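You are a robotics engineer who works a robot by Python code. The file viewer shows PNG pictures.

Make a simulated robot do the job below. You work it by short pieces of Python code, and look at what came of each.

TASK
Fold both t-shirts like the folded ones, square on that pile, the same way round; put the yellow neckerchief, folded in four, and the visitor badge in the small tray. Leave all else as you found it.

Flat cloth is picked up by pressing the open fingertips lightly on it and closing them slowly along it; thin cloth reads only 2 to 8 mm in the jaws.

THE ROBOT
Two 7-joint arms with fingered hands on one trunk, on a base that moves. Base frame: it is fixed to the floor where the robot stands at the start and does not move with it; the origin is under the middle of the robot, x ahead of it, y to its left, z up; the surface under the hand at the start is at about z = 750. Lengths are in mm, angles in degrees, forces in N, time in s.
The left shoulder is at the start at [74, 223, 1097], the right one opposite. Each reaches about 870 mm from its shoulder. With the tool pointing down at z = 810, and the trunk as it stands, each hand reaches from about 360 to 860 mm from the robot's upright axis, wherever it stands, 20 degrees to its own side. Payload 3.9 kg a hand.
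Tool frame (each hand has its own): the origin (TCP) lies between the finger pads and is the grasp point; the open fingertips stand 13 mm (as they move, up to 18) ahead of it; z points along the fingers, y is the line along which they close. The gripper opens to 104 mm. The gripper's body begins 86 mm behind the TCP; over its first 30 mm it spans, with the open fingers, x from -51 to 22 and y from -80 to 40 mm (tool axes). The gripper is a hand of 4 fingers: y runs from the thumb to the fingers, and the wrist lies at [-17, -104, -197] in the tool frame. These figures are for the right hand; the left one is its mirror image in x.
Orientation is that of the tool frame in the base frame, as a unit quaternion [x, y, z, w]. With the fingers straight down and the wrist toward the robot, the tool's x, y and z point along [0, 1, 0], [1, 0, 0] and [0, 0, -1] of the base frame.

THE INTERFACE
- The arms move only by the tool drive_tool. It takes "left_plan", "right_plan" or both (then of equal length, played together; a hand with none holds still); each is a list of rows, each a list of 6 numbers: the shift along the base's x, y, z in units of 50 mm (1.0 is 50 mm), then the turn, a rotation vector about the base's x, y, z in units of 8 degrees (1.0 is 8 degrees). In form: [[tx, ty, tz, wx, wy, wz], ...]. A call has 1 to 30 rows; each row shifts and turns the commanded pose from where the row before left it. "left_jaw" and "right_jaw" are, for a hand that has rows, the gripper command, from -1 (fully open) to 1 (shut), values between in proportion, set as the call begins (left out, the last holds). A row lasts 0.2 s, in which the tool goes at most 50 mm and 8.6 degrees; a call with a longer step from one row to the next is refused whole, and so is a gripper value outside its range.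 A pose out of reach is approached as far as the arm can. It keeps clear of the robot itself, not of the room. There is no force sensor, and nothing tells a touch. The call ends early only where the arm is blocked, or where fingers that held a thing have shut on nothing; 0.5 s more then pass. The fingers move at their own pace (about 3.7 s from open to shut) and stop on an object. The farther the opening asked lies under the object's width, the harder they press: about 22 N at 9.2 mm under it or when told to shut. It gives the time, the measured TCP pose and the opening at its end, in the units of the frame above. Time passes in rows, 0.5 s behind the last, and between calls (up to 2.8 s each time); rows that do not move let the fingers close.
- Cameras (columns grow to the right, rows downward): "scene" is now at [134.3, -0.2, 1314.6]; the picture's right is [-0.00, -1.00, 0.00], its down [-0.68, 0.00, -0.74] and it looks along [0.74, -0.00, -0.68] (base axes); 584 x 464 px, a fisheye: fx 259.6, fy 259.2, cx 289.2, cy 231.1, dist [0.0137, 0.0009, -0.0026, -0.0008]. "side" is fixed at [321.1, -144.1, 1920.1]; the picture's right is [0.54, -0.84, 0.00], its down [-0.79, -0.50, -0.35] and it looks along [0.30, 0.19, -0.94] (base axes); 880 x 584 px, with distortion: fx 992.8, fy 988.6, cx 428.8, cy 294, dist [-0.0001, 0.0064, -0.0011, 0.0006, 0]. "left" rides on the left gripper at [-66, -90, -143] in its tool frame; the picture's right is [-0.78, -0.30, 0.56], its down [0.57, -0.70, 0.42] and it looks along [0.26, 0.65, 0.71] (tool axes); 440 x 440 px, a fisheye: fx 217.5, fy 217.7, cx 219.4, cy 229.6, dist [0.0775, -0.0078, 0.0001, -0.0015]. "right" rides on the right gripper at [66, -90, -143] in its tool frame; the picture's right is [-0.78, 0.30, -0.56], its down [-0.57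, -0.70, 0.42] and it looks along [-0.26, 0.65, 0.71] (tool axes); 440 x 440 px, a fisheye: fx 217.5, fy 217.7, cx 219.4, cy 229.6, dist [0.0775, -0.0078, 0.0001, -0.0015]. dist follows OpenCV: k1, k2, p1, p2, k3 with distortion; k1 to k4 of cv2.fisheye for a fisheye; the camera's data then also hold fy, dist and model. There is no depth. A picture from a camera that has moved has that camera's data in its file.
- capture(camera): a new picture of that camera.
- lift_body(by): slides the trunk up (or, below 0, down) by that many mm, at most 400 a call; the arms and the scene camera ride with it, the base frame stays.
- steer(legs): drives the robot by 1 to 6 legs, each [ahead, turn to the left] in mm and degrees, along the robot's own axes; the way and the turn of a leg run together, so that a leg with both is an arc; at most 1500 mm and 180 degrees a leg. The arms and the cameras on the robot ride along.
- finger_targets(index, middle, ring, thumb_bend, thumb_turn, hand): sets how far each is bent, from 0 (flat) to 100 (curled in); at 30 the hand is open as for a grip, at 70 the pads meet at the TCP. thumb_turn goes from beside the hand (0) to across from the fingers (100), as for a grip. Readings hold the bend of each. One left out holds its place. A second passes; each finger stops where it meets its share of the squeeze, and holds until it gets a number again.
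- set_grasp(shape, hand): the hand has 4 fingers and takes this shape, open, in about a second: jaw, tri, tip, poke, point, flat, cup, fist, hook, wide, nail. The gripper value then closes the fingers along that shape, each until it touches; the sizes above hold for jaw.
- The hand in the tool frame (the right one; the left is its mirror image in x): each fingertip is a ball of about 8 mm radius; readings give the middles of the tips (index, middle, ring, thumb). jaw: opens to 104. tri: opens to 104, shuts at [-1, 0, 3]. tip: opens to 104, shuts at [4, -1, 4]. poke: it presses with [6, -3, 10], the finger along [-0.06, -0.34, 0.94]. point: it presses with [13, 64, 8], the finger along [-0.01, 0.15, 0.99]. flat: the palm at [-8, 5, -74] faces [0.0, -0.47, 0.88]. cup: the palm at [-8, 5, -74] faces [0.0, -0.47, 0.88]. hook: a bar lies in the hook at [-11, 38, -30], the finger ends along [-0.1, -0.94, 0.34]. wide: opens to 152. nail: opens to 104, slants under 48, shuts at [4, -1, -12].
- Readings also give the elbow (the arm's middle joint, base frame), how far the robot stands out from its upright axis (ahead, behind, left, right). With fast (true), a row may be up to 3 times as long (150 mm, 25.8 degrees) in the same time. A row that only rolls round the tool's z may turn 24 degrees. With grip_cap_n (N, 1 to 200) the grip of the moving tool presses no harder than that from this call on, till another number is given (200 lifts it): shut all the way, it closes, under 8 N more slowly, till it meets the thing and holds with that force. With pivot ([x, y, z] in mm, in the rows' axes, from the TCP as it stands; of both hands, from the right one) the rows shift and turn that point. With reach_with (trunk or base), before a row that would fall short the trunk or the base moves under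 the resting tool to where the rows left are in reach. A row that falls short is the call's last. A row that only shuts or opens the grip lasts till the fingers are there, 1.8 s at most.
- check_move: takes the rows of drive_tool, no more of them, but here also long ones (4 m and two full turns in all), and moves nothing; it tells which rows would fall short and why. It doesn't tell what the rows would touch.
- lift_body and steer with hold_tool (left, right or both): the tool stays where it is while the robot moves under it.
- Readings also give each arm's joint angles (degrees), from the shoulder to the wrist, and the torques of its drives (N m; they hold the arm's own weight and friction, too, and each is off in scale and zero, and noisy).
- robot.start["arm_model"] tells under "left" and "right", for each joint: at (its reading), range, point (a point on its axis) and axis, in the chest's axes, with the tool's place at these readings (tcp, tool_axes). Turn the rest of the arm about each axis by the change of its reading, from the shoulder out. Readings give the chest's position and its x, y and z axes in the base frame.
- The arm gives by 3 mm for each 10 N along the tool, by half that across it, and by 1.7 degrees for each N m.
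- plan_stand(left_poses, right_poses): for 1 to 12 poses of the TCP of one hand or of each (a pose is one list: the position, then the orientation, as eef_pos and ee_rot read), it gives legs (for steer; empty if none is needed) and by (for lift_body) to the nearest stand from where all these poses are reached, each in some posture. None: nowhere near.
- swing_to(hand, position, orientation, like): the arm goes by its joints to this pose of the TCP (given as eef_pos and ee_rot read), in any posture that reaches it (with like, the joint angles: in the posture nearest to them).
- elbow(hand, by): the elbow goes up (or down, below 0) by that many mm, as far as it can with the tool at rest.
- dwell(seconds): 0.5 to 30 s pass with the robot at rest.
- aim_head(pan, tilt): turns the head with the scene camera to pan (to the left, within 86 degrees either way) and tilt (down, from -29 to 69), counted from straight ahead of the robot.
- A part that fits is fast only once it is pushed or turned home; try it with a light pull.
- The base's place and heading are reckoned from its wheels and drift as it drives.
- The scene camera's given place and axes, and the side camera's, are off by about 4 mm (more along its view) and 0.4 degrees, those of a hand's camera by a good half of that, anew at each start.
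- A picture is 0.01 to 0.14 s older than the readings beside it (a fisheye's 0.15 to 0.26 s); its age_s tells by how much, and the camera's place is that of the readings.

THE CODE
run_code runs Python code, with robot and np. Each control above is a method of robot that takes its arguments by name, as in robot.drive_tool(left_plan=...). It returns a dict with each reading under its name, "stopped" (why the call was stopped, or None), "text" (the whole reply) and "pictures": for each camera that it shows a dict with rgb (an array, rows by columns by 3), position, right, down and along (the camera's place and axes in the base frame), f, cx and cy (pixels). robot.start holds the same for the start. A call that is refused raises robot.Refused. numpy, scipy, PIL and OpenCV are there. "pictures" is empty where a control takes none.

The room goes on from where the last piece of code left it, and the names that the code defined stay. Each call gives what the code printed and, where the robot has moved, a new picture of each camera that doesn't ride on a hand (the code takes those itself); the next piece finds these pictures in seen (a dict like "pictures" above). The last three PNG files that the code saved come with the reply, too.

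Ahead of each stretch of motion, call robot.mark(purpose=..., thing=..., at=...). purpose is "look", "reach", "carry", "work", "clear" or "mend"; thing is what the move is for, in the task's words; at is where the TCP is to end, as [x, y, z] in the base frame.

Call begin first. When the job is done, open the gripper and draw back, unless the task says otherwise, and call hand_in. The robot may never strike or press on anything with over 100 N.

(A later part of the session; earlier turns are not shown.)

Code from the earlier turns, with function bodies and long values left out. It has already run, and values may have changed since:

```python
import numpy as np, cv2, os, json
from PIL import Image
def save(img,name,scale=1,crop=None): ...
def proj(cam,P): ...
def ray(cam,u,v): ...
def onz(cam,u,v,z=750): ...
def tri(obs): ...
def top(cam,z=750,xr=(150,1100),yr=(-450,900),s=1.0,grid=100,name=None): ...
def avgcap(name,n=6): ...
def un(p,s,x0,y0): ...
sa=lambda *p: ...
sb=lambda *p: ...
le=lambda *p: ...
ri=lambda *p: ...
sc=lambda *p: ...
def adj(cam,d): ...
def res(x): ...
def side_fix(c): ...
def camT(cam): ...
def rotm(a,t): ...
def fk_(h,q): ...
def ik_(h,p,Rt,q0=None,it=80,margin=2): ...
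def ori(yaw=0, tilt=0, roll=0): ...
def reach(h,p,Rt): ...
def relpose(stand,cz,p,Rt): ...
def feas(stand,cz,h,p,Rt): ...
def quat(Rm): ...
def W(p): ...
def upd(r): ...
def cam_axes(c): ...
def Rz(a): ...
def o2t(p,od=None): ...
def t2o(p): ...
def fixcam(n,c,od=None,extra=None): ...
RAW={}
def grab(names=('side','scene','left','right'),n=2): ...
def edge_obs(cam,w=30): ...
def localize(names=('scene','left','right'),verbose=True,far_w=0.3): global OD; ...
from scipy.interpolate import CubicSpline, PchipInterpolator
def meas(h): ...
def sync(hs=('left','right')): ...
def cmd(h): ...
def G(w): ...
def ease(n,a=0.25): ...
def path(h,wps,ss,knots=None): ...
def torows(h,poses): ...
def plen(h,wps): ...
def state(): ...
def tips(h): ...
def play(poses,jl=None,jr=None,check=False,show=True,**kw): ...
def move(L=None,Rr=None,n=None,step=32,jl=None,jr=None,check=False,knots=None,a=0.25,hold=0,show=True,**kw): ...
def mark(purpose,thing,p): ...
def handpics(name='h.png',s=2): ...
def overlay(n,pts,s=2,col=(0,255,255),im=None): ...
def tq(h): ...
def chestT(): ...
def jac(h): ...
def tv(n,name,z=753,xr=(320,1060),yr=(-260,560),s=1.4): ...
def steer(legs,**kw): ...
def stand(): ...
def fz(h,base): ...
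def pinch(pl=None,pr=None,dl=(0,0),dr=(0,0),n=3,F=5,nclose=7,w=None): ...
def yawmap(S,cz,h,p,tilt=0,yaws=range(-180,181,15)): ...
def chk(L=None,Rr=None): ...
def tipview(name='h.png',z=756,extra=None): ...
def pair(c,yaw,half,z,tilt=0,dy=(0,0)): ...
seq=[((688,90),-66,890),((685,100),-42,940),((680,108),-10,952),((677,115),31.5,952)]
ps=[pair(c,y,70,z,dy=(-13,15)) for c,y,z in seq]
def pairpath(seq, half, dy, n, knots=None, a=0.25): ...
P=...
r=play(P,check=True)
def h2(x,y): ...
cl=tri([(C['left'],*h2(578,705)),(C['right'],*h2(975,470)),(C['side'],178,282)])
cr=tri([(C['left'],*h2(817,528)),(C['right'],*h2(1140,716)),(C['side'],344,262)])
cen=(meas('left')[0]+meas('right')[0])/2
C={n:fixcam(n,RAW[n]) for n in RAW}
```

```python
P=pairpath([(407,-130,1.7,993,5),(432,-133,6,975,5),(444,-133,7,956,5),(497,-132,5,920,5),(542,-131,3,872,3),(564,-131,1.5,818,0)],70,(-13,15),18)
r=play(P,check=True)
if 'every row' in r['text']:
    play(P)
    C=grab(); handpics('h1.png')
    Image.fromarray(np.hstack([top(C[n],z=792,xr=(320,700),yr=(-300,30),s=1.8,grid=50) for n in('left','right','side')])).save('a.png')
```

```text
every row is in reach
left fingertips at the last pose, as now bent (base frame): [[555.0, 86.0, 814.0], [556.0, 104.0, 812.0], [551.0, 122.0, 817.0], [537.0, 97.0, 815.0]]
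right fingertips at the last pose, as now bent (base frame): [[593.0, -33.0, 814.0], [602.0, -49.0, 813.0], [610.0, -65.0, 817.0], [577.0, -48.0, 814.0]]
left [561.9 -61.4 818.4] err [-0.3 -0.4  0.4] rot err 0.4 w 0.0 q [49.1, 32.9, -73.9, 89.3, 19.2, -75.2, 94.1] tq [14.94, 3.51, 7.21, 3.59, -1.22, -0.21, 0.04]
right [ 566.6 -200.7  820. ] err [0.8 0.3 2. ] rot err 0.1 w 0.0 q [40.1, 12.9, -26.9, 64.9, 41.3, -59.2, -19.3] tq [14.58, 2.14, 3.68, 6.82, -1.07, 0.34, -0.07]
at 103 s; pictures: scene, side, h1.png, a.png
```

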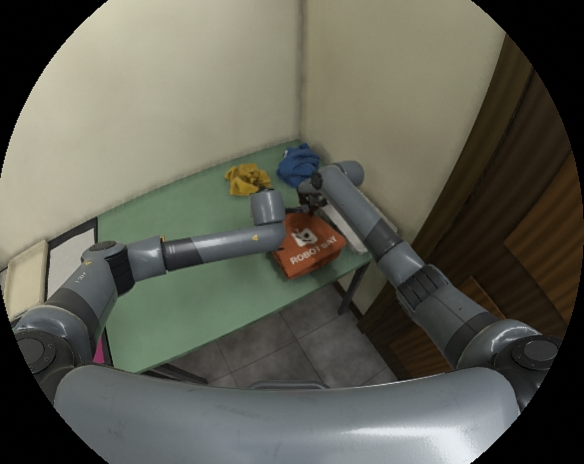

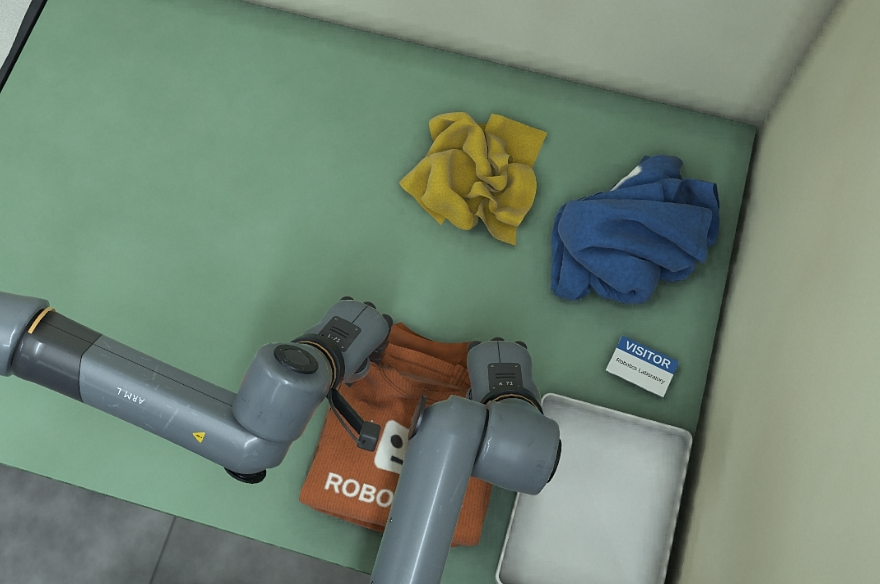

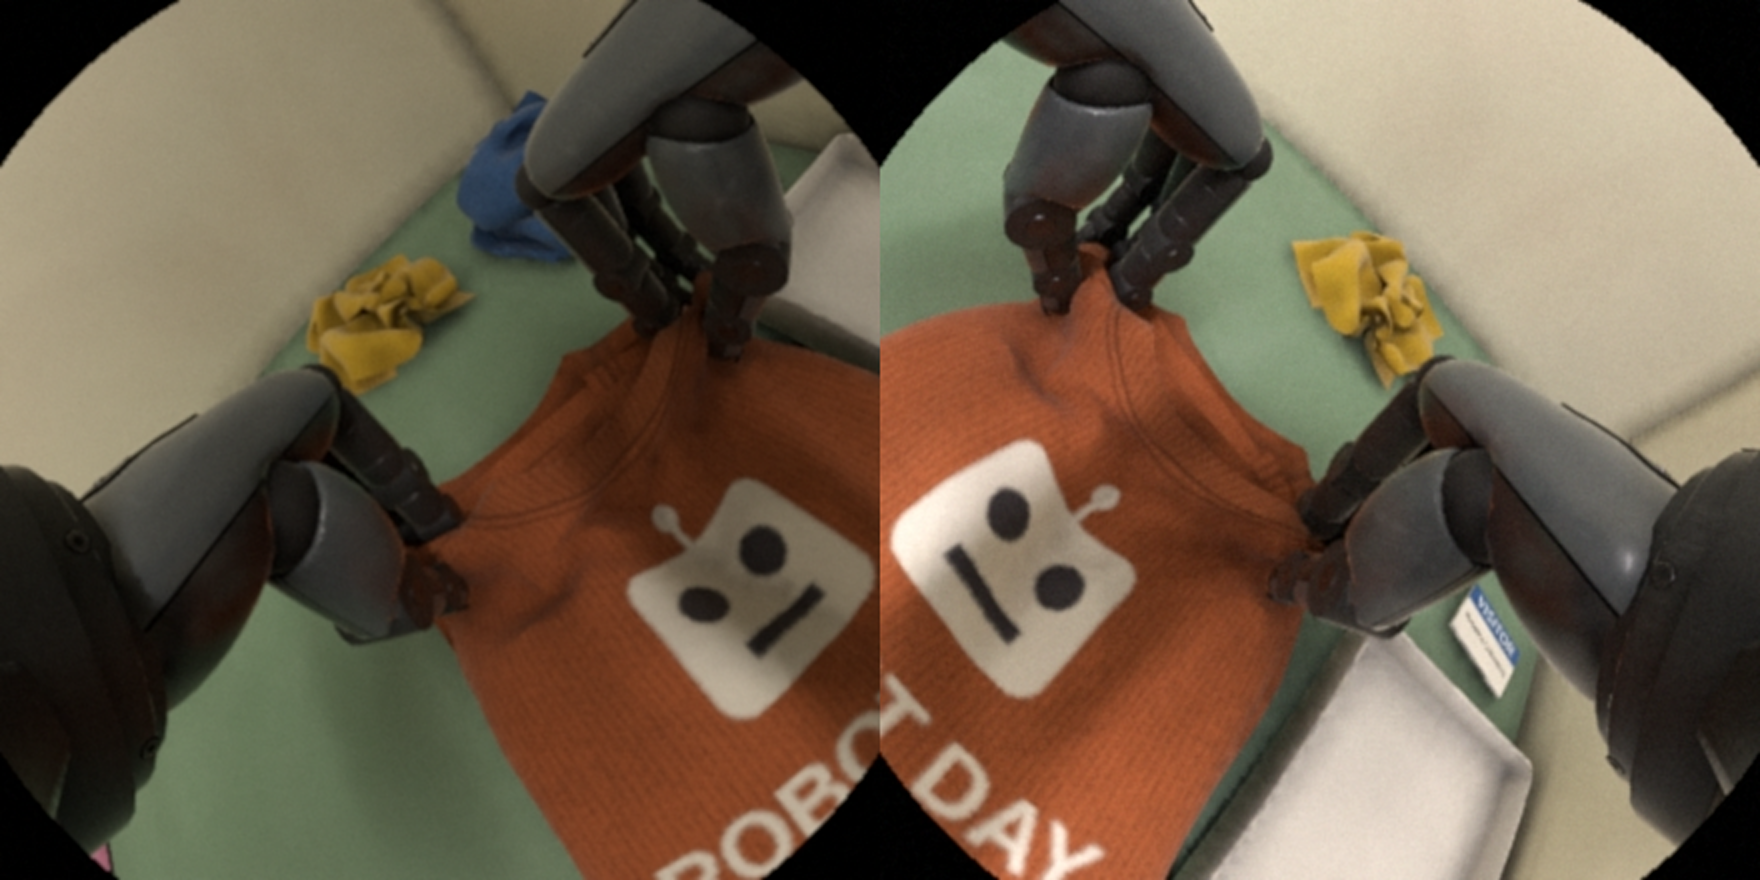

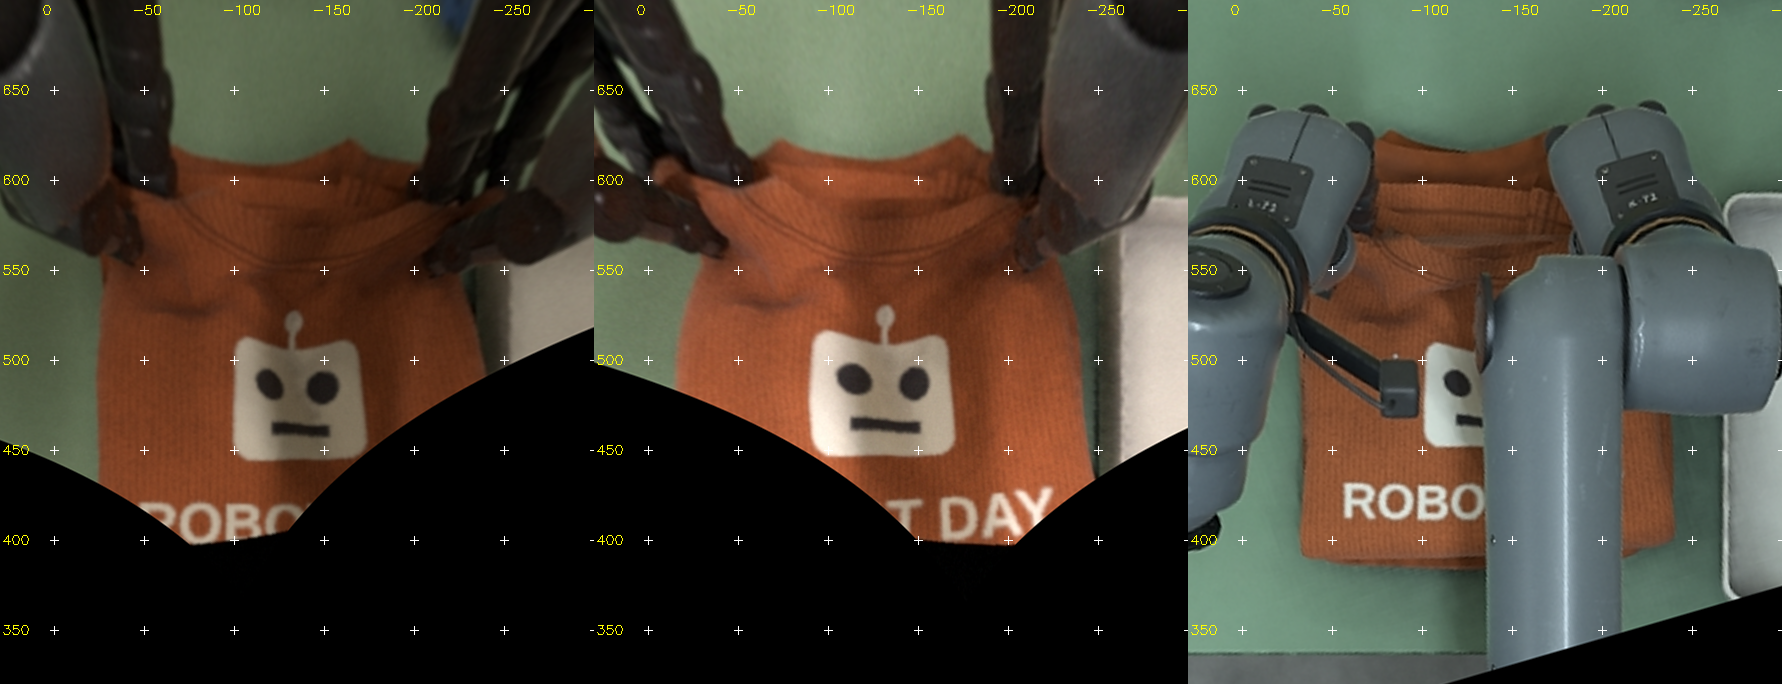

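```python
move([([566,-58,809],None)],[([569,-199,809],None)],n=2)
mark('clear','the orange t-shirt on the pile',[590,-130,900])
fl=np.array([np.cos(np.radians(-8)),np.sin(np.radians(-8)),0]); fr=np.array([np.cos(np.radians(10)),np.sin(np.radians(10)),0])
pl=np.array([566,-58,809.]);pr=np.array([569,-199,809.])
move([(pl+fl*21,None),(pl+fl*23+[0,2,25],None),([590,0,900],ori(-20,5))],[(pr+fr*21,None),(pr+fr*23+[0,-2,25],None),([560,-235,900],ori(5,5))],n=19,knots=[0,11,14,19],a=0.08,jl=G(62),jr=G(62))
C=grab(); handpics('h1.png')
Image.fromarray(np.hstack([top(C[n],z=795,xr=(320,700),yr=(-300,30),s=1.8,grid=50) for n in('left','right','side')])).save('a.png')
```

```text
left [564.2 -58.4 811.8] err [-1.8 -0.4  2.8] rot err 0.4 w 0.0 q [48.5, 33.0, -74.1, 88.3, 18.7, -73.9, 94.1] tq [13.88, 3.27, 6.12, 2.63, -0.88, -0.47, -0.03]
right [ 568.6 -199.9  814.9] err [-0.4 -0.9  5.9] rot err 0.1 w 0.0 q [40.8, 12.3, -27.2, 62.8, 41.4, -58.0, -19.8] tq [12.19, 1.03, 1.69, 4.31, -0.91, 0.28, -0.11]
left [589.8   0.3 900.2] err [-0.2  0.3  0.2] rot err 0.3 w 60.8 q [48.2, 52.2, -69.3, 109.2, 20.9, -72.5, 86.0] tq [15.54, 4.64, 8.29, 2.82, -1.31, -0.03, 0.01]
right [ 559.5 -235.   899.9] err [-0.5 -0.  -0.1] rot err 0.2 w 60.1 q [37.1, 19.8, -25.0, 80.8, 36.1, -63.1, -2.8] tq [15.92, 2.64, 4.85, 8.15, -0.9, 0.73, 0.05]
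at 108 s; pictures: scene, side, h1.png, a.png
```

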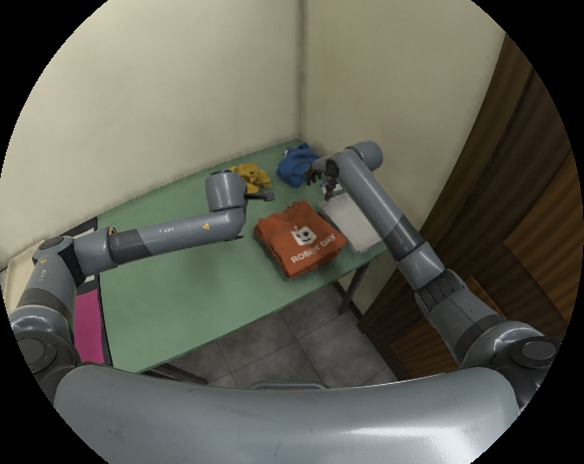

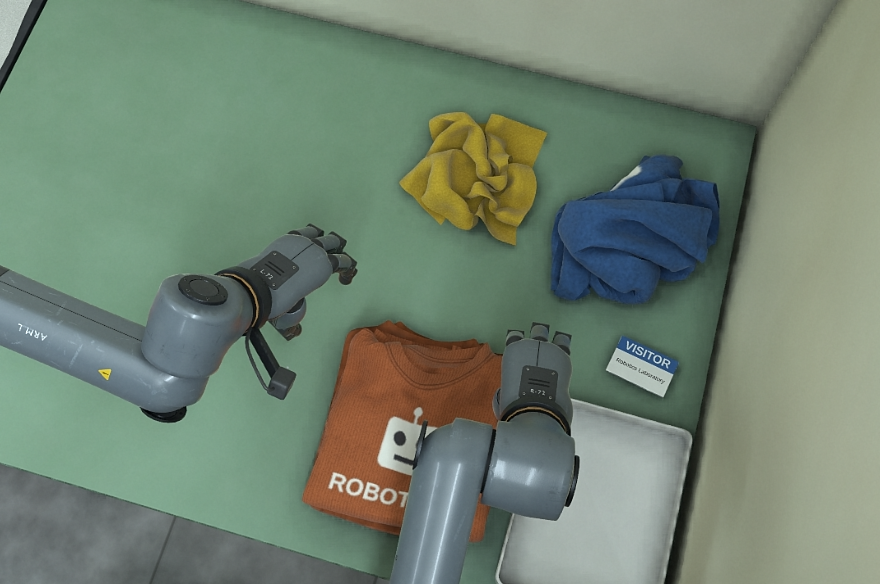

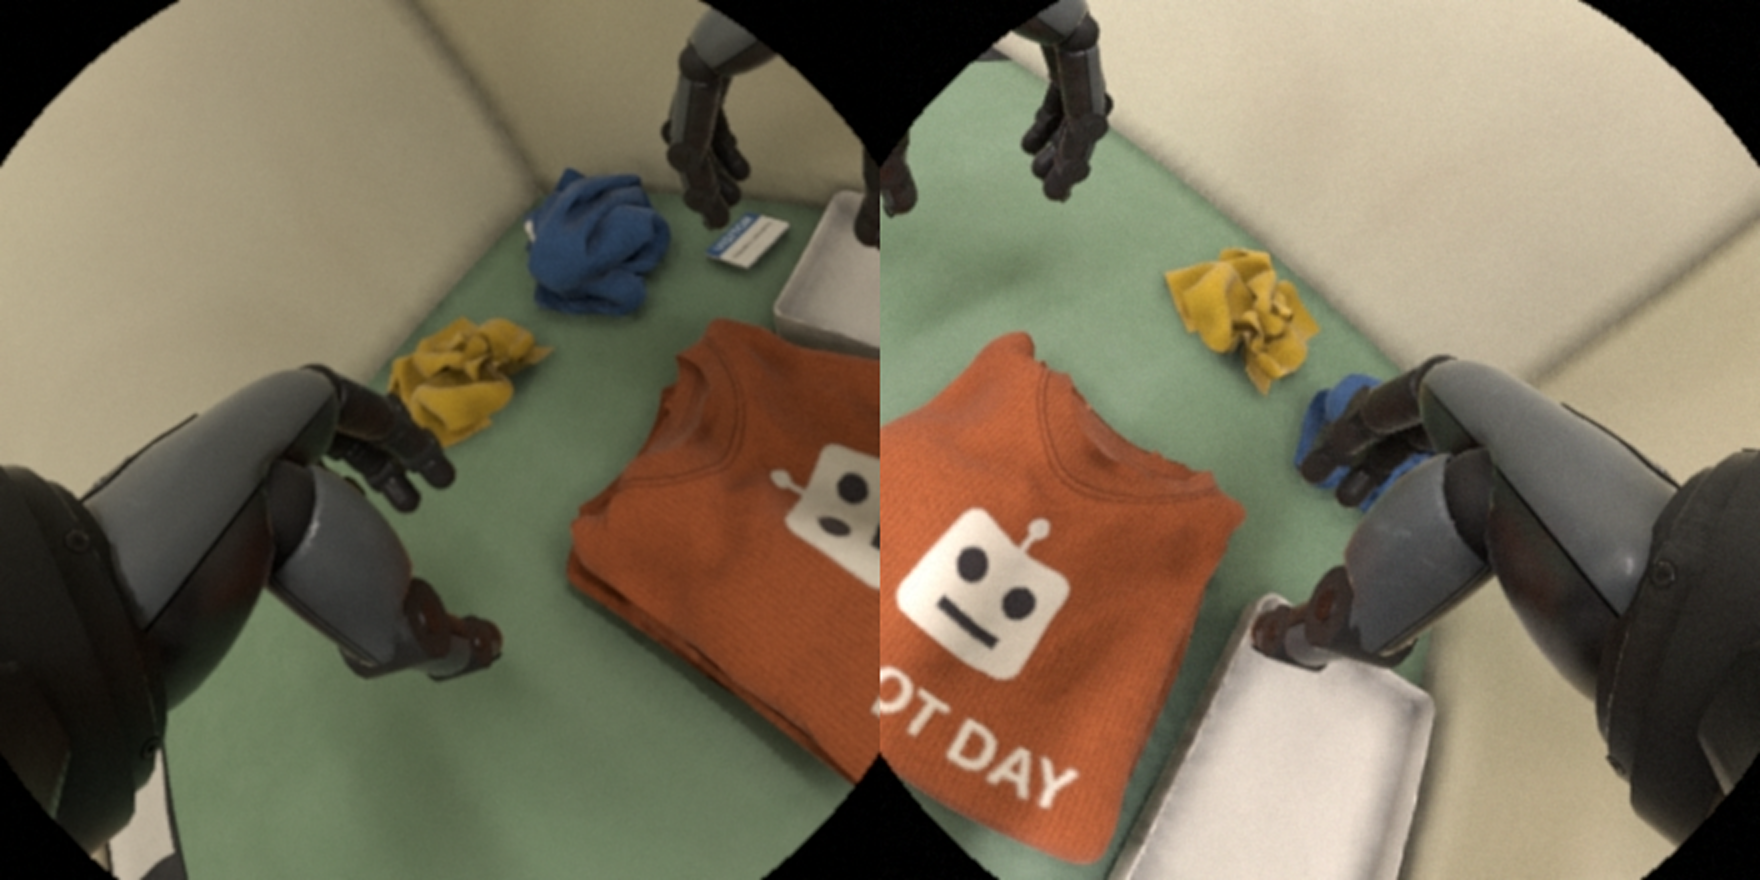

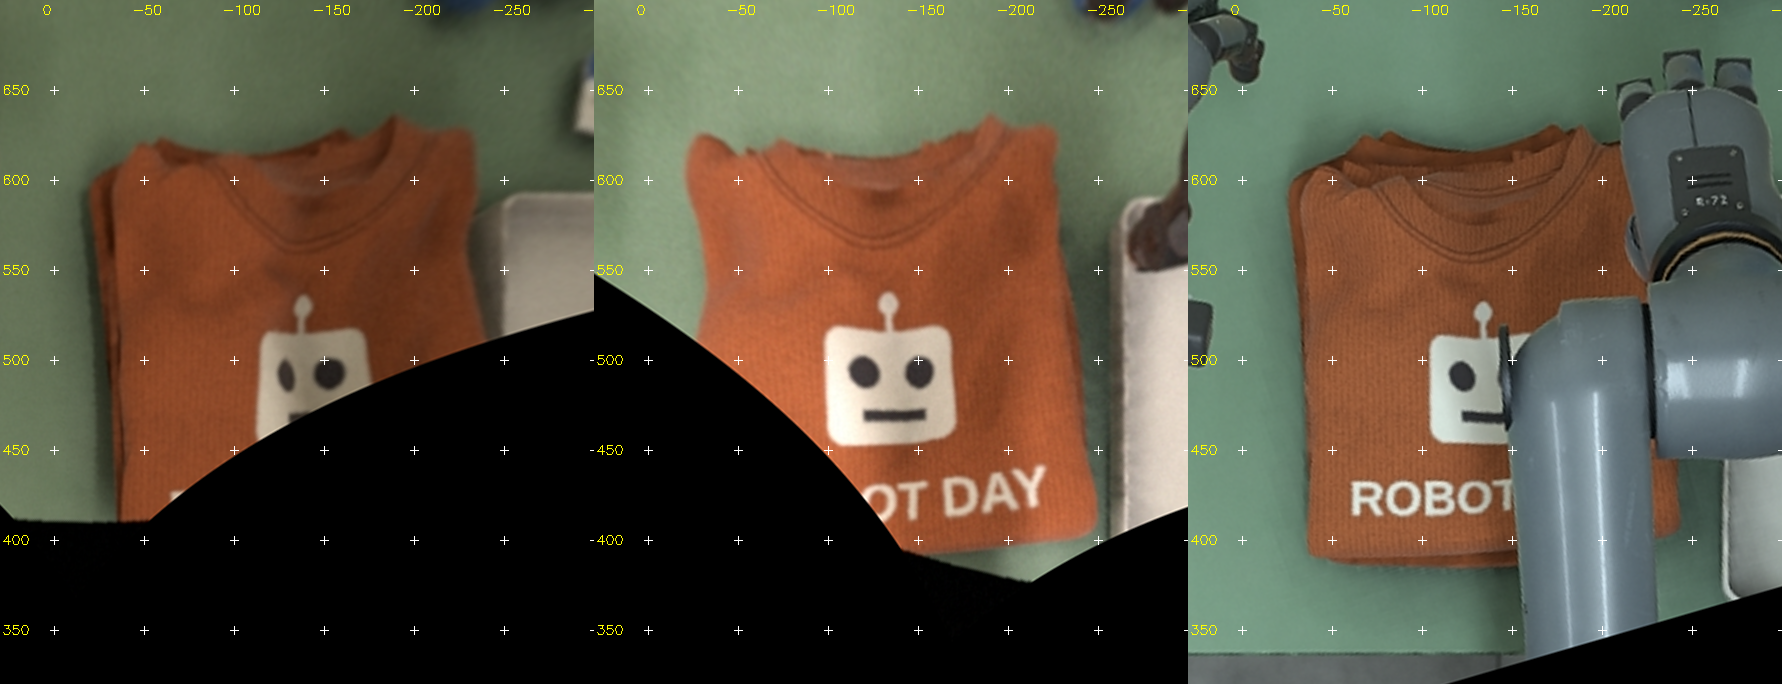

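```python
C=grab(n=4)
a=cv2.resize(C['side']['rgb'][305:425,325:515],None,fx=5,fy=5,interpolation=cv2.INTER_CUBIC)
b=cv2.resize(C['left']['rgb'][150:310,270:400],None,fx=6,fy=6,interpolation=cv2.INTER_CUBIC)
c=cv2.resize(C['right']['rgb'][150:310,30:200],None,fx=6,fy=6,interpolation=cv2.INTER_CUBIC)
Image.fromarray(a).save('a.png'); Image.fromarray(np.hstack([b,c])).save('b.png')
print('ant',tri([(C['left'],*h2(779,478)),(C['right'],*h2(1038,527)),(C['side'],418,411)]))
print('Lsh',tri([(C['left'],*h2(574,521)),(C['right'],*h2(1020,333)),(C['side'],361,332)]))
print('Rneck',tri([(C['left'],*h2(676,356)),(C['right'],*h2(1209,470)),(C['side'],489,346)]))
print('Rsh',tri([(C['left'],*h2(712,322)),(C['right'],*h2(1245,512))]))
```

```text
ant (array([ 527.71, -134.14,  803.26]), array([1. , 1.2, 2.2]))
Lsh (array([594.85, -47.72, 831.14]), array([3. , 2.8, 4.2]))
Rneck (array([ 631.23, -188.97,  797.82]), array([3.8, 2.6, 6. ]))
Rsh (array([ 626.41, -225.22,  796.71]), array([0.1, 0.1]))
at 108 s; pictures: a.png, b.png
```

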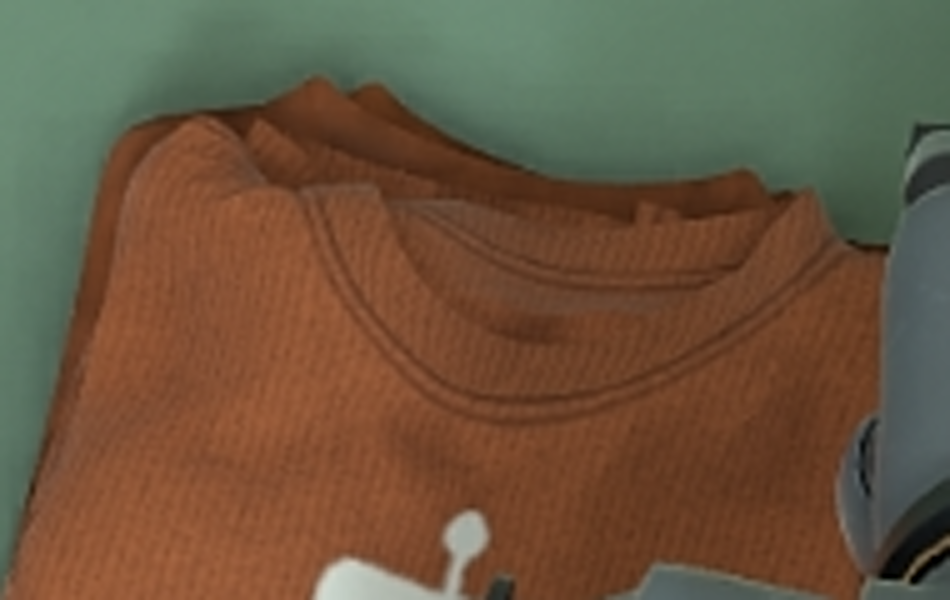

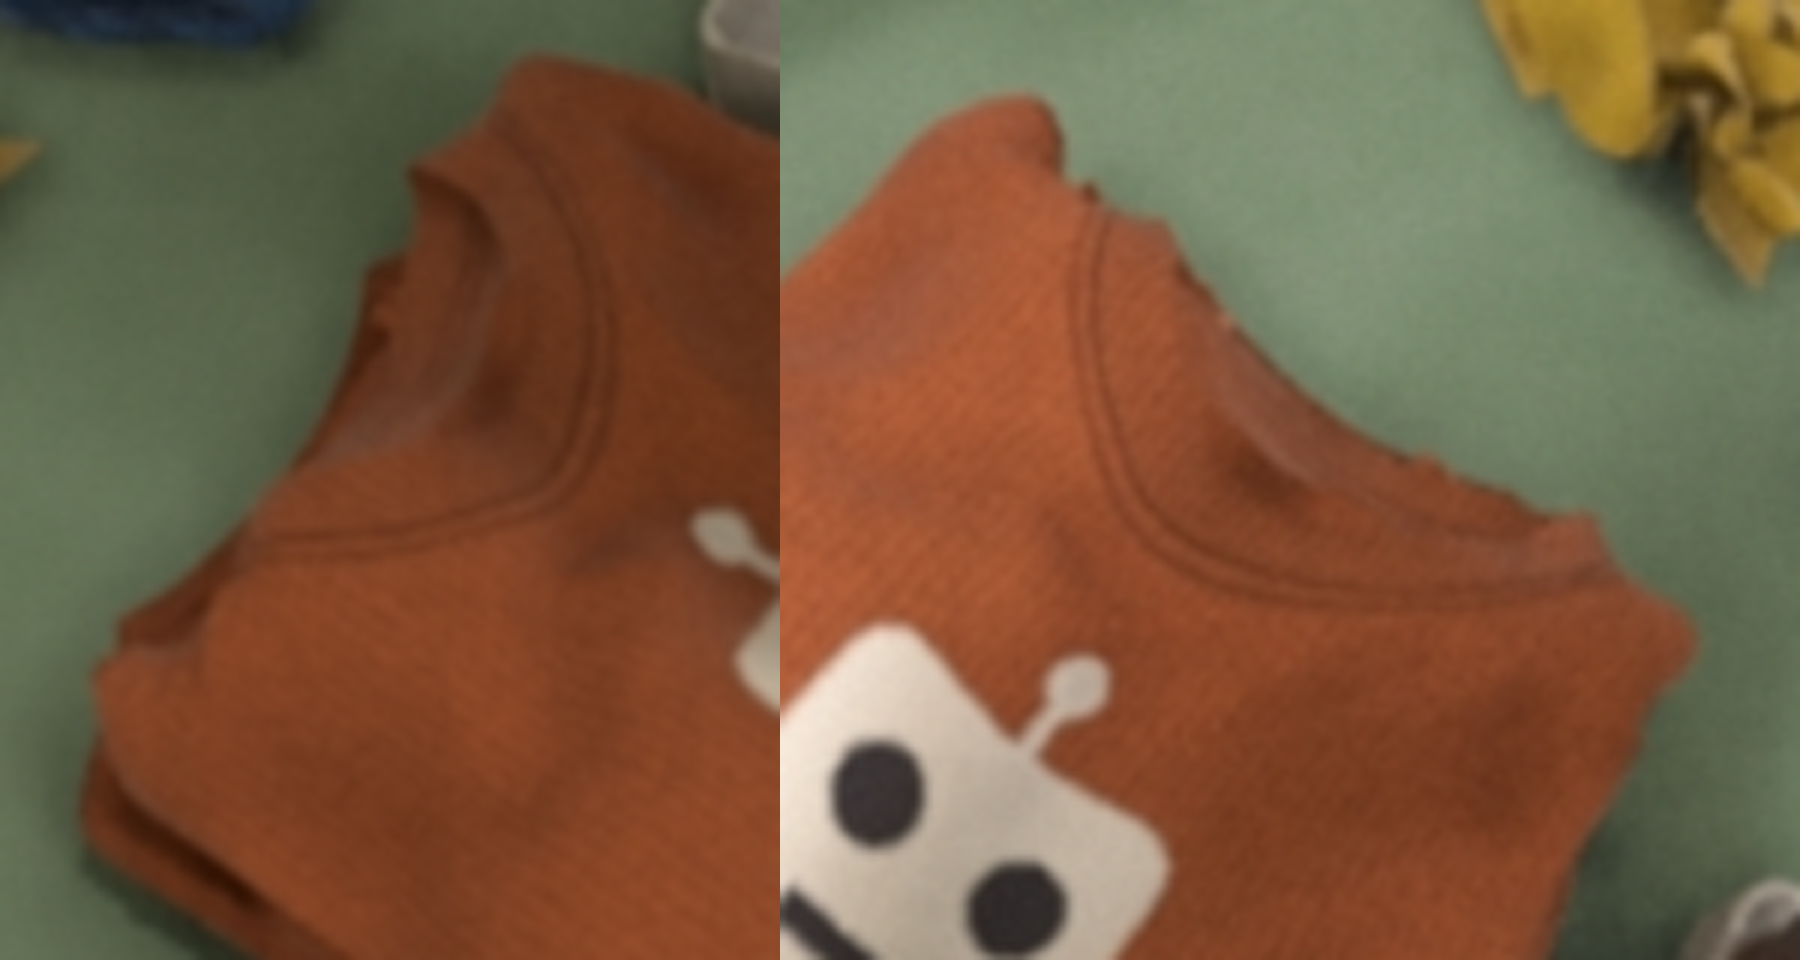

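```python
mark('mend','the raised shoulder of the orange t-shirt',[590,-20,830])
L=[([590,15,860],ori(-65,15)),([588,5,832],ori(-90,25))]
if chk(L):
    move(L,jl=G(30))
    C=grab(n=4)
    save(C['left']['rgb'],'a.png',4)
    print(tips('left'))
```

```text
every row is in reach
left [587.1   4.9 831.7] err [-0.9 -0.1 -0.3] rot err 0.2 w 28.4 q [53.1, 60.6, -92.2, 84.2, 18.6, 21.5, 47.8] tq [15.86, 7.0, 7.58, 0.85, 0.11, 0.66, 0.11]
right [ 559.6 -234.7  899.7] err [-0.4  0.3 -0.3] rot err 0.3 w 60.1 q [37.1, 19.7, -25.0, 80.6, 36.1, -63.0, -2.8] tq [16.62, 2.11, 4.68, 7.72, -0.98, 0.83, 0.05]
[[577.94 -17.1  836.57]
 [597.74 -18.16 837.89]
 [617.83 -16.19 839.78]
 [587.06  25.36 818.8 ]]
at 111 s; pictures: scene, side, a.png
```

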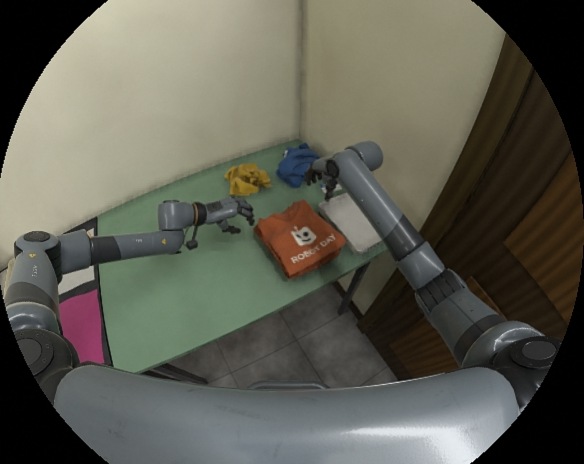

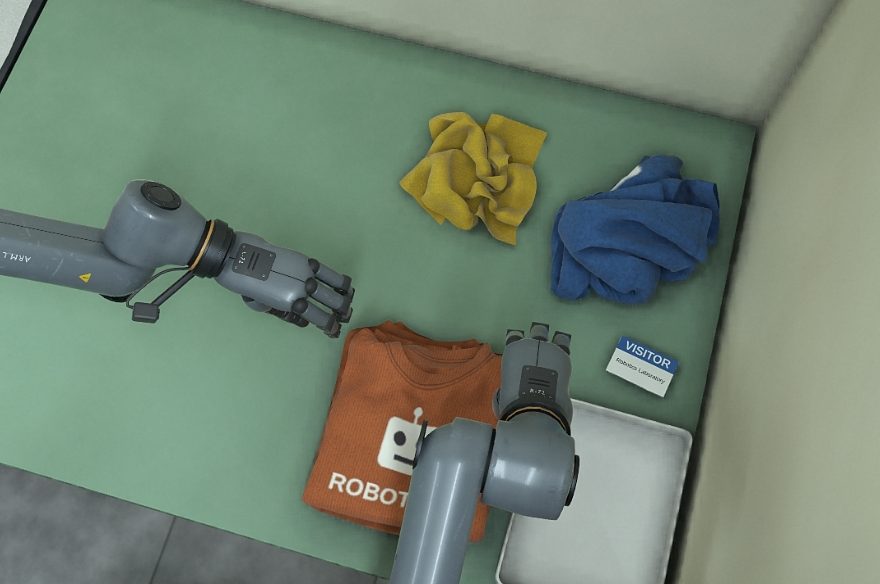

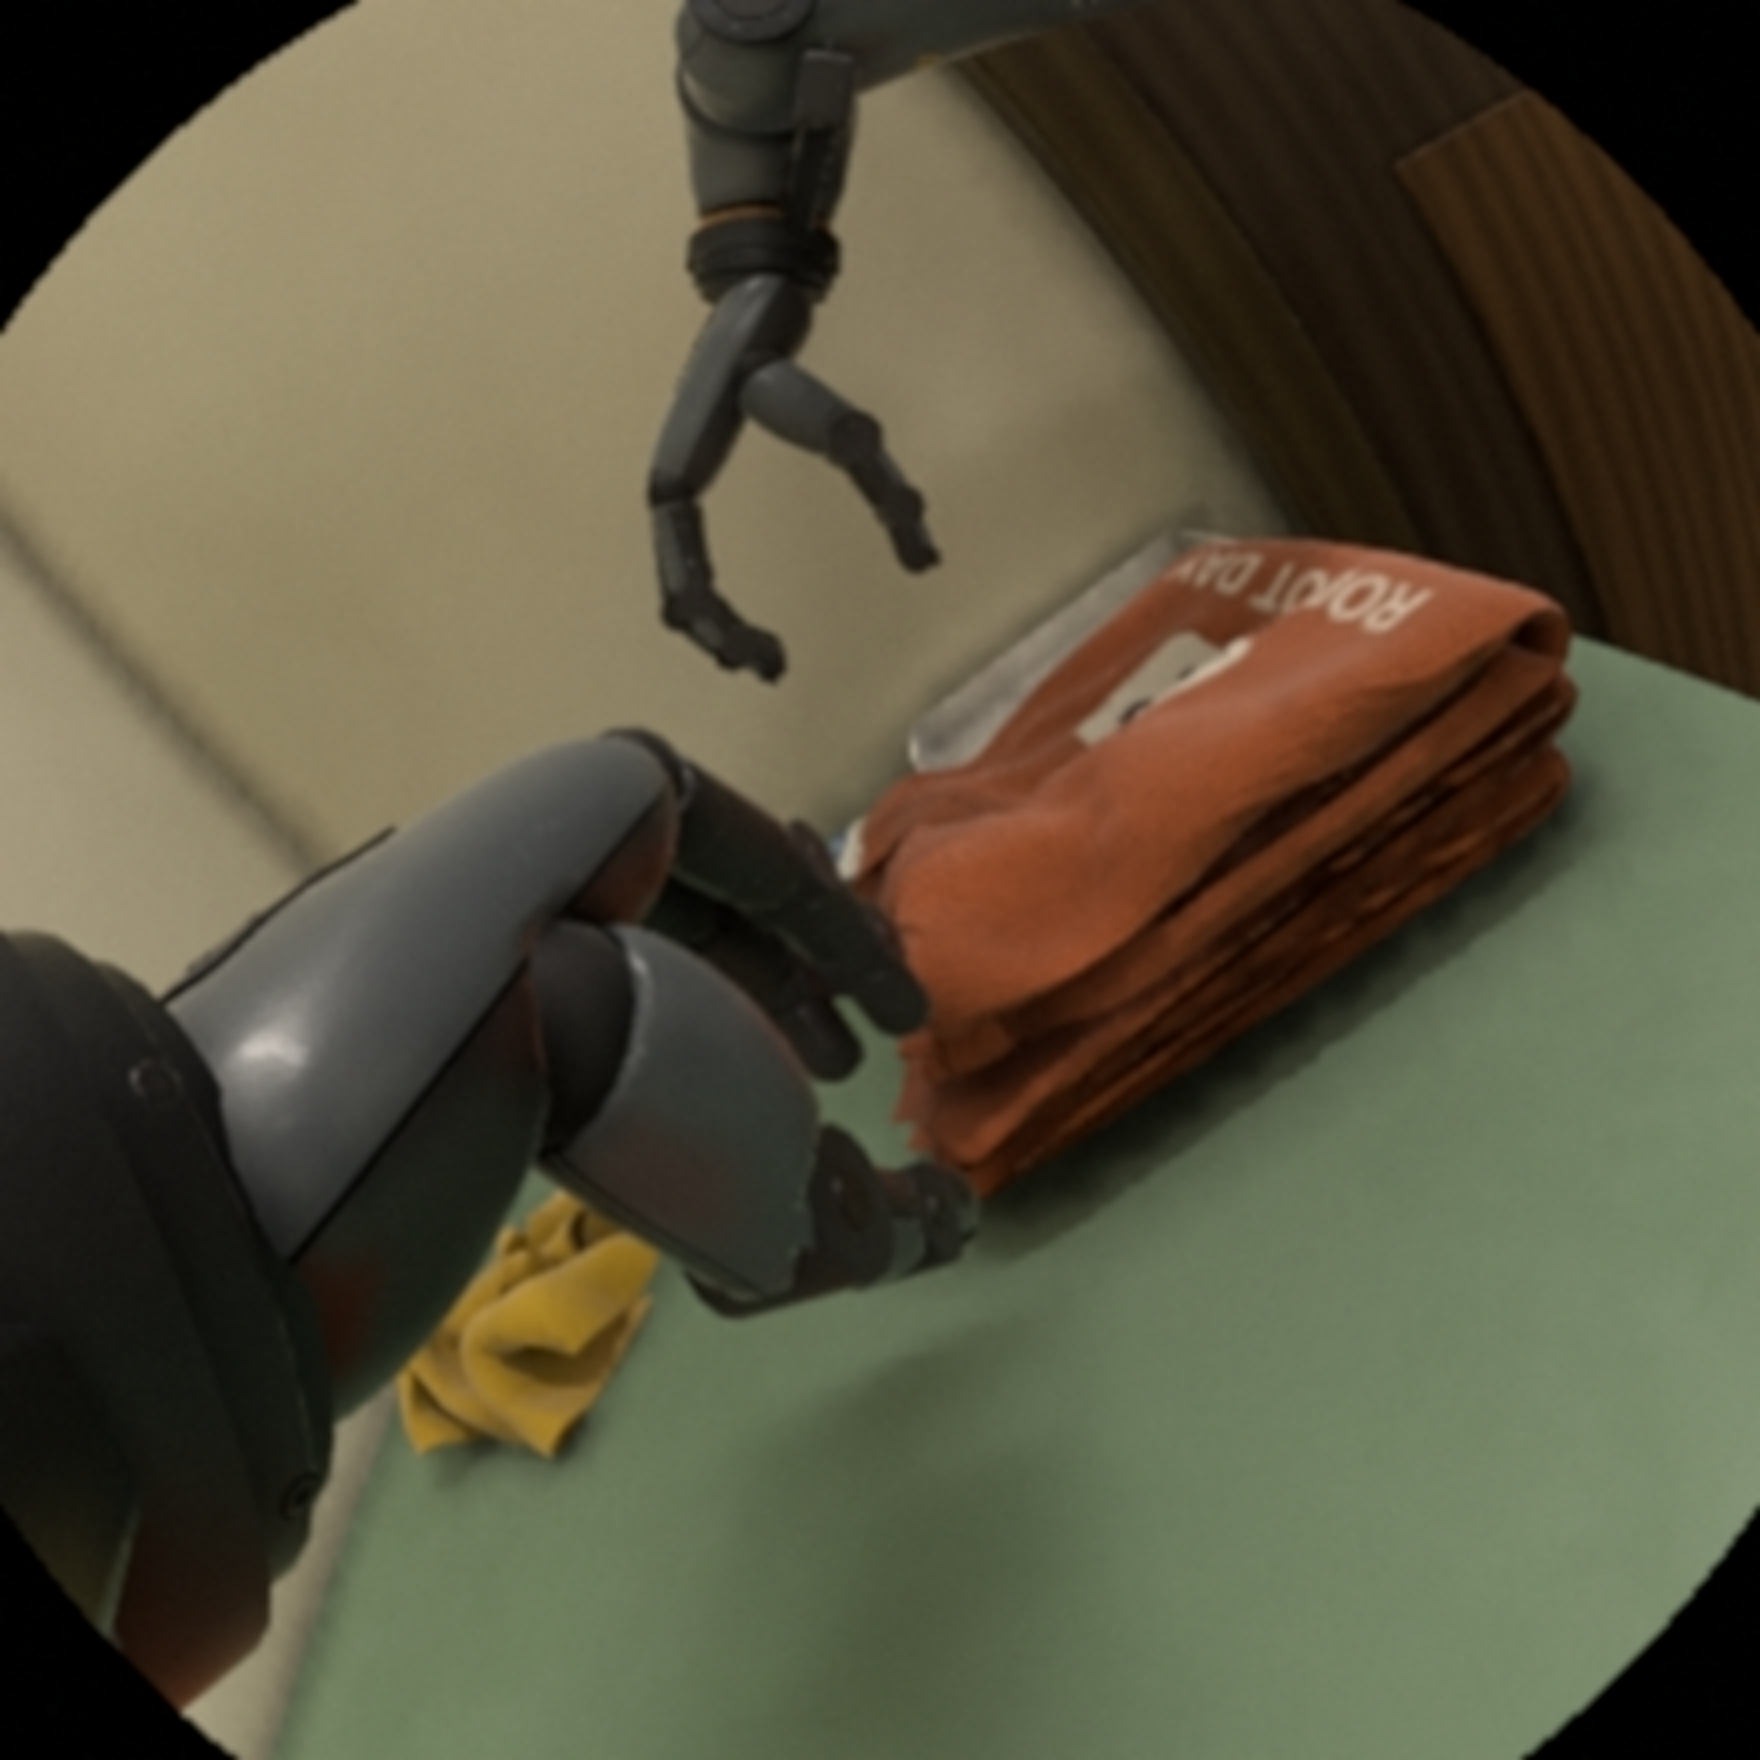

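```python
L=[([575,-15,862],ori(-90,8)),([566,-39,848],ori(-90,-10)),([572,-39,817],ori(-90,-10)),([592,-37,816],ori(-90,-10)),([600,-30,850],ori(-85,-5)),([600,30,900],ori(-60,10))]
if chk(L):
    move(L,n=22,knots=[0,4,7,11,15,18,22],a=0.1)
    C=grab(n=4)
    a=cv2.resize(C['side']['rgb'][305:425,325:515],None,fx=5,fy=5,interpolation=cv2.INTER_CUBIC)
    Image.fromarray(a).save('a.png'); handpics('h1.png')
```

```text
every row is in reach
left [599.5  29.4 900.2] err [-0.5 -0.6  0.2] rot err 0.1 w 29.2 q [80.9, 71.1, -115.3, 105.5, 1.2, -13.5, 98.7] tq [15.1, 5.46, 7.62, -0.2, -0.1, -0.21, 0.08]
right [ 559.9 -234.7  900.4] err [-0.1  0.3  0.4] rot err 0.3 w 60.1 q [37.2, 19.7, -25.0, 80.6, 36.2, -63.1, -2.8] tq [15.91, 2.42, 4.83, 7.86, -1.03, 0.8, 0.09]
at 116 s; pictures: scene, side, a.png, h1.png
```

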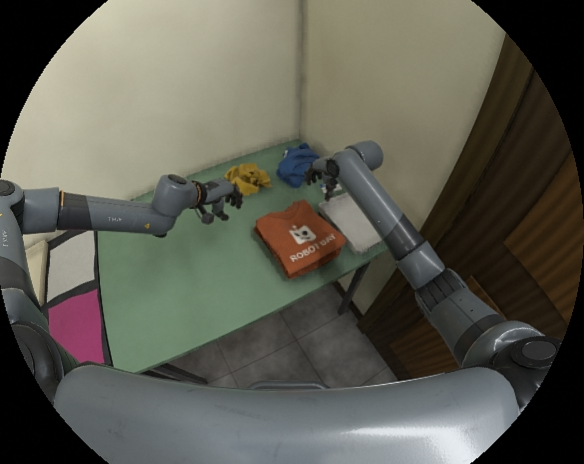

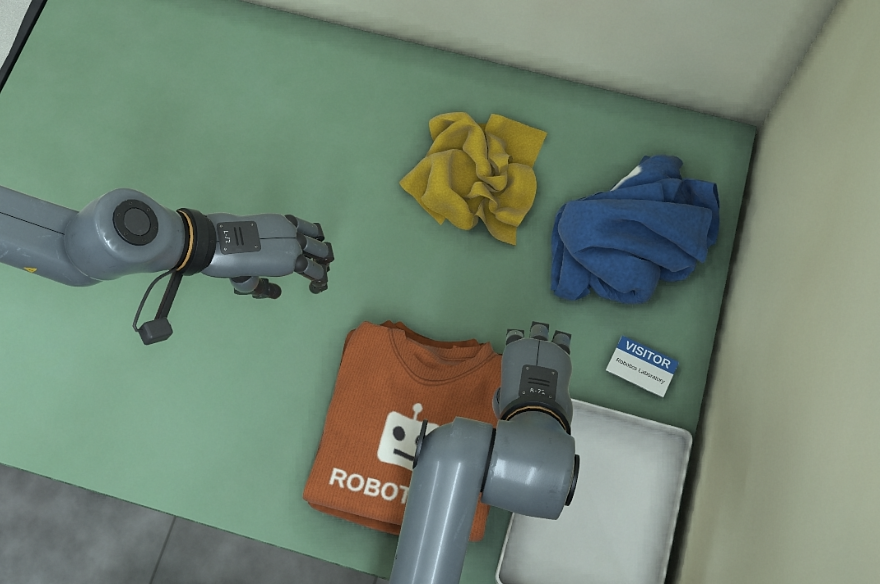

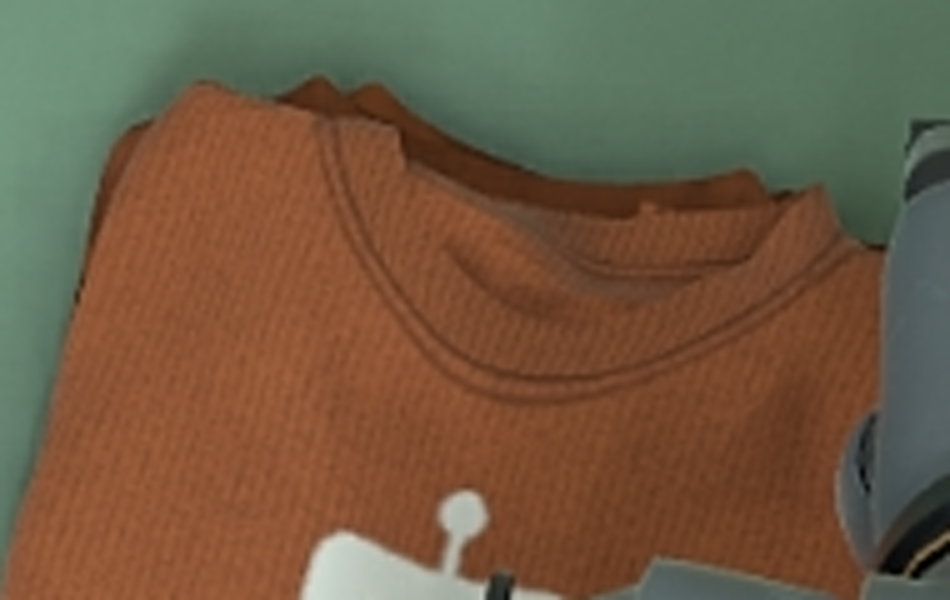

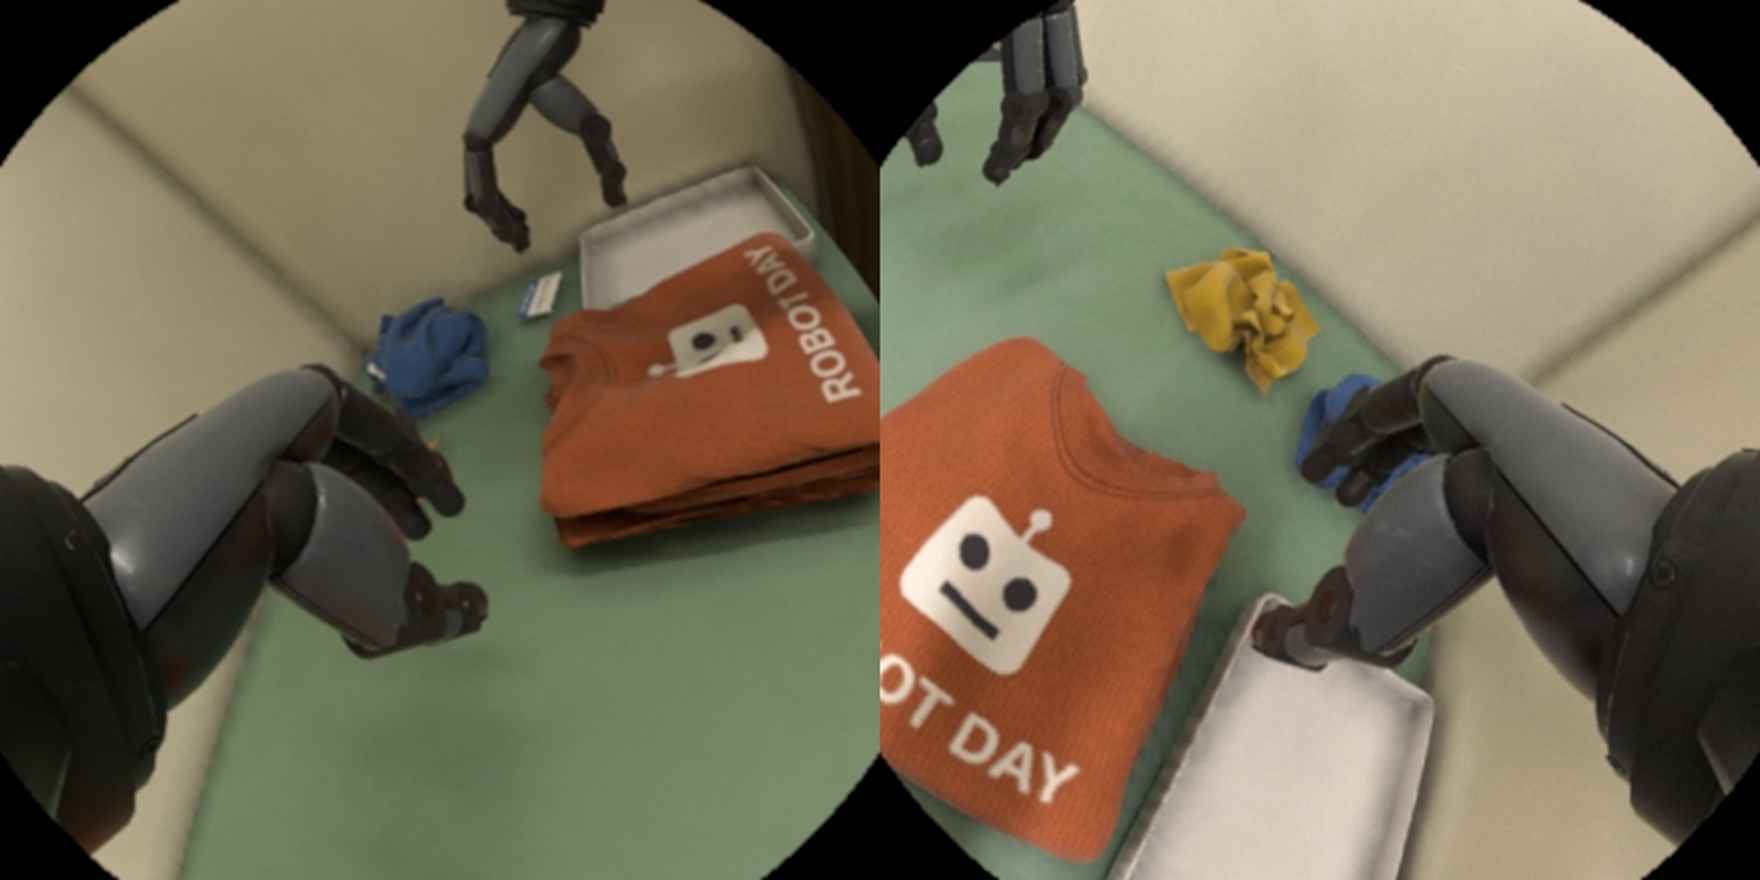

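```python
print('Lsh',tri([(C['left'],*h2(545,500)),(C['right'],*h2(1027,338)),(C['side'],366,321.4)]))
def enh(img,crop,s,clip=3.0):
    x0,y0,x1,y1=crop; a=cv2.resize(img[y0:y1,x0:x1],None,fx=s,fy=s,interpolation=cv2.INTER_CUBIC)
    lab=cv2.cvtColor(a,cv2.COLOR_RGB2LAB); lab[...,0]=cv2.createCLAHE(clip,(4,4)).apply(lab[...,0]); return cv2.cvtColor(lab,cv2.COLOR_LAB2RGB)
C.update(grab(('side',),16))
Image.fromarray(enh(C['side']['rgb'],(535,140,735,315),7,4)).save('a.png')
```

```text
Lsh (array([608.72, -45.73, 815.55]), array([0.4, 0.4, 0.7]))
at 116 s; pictures: a.png
```

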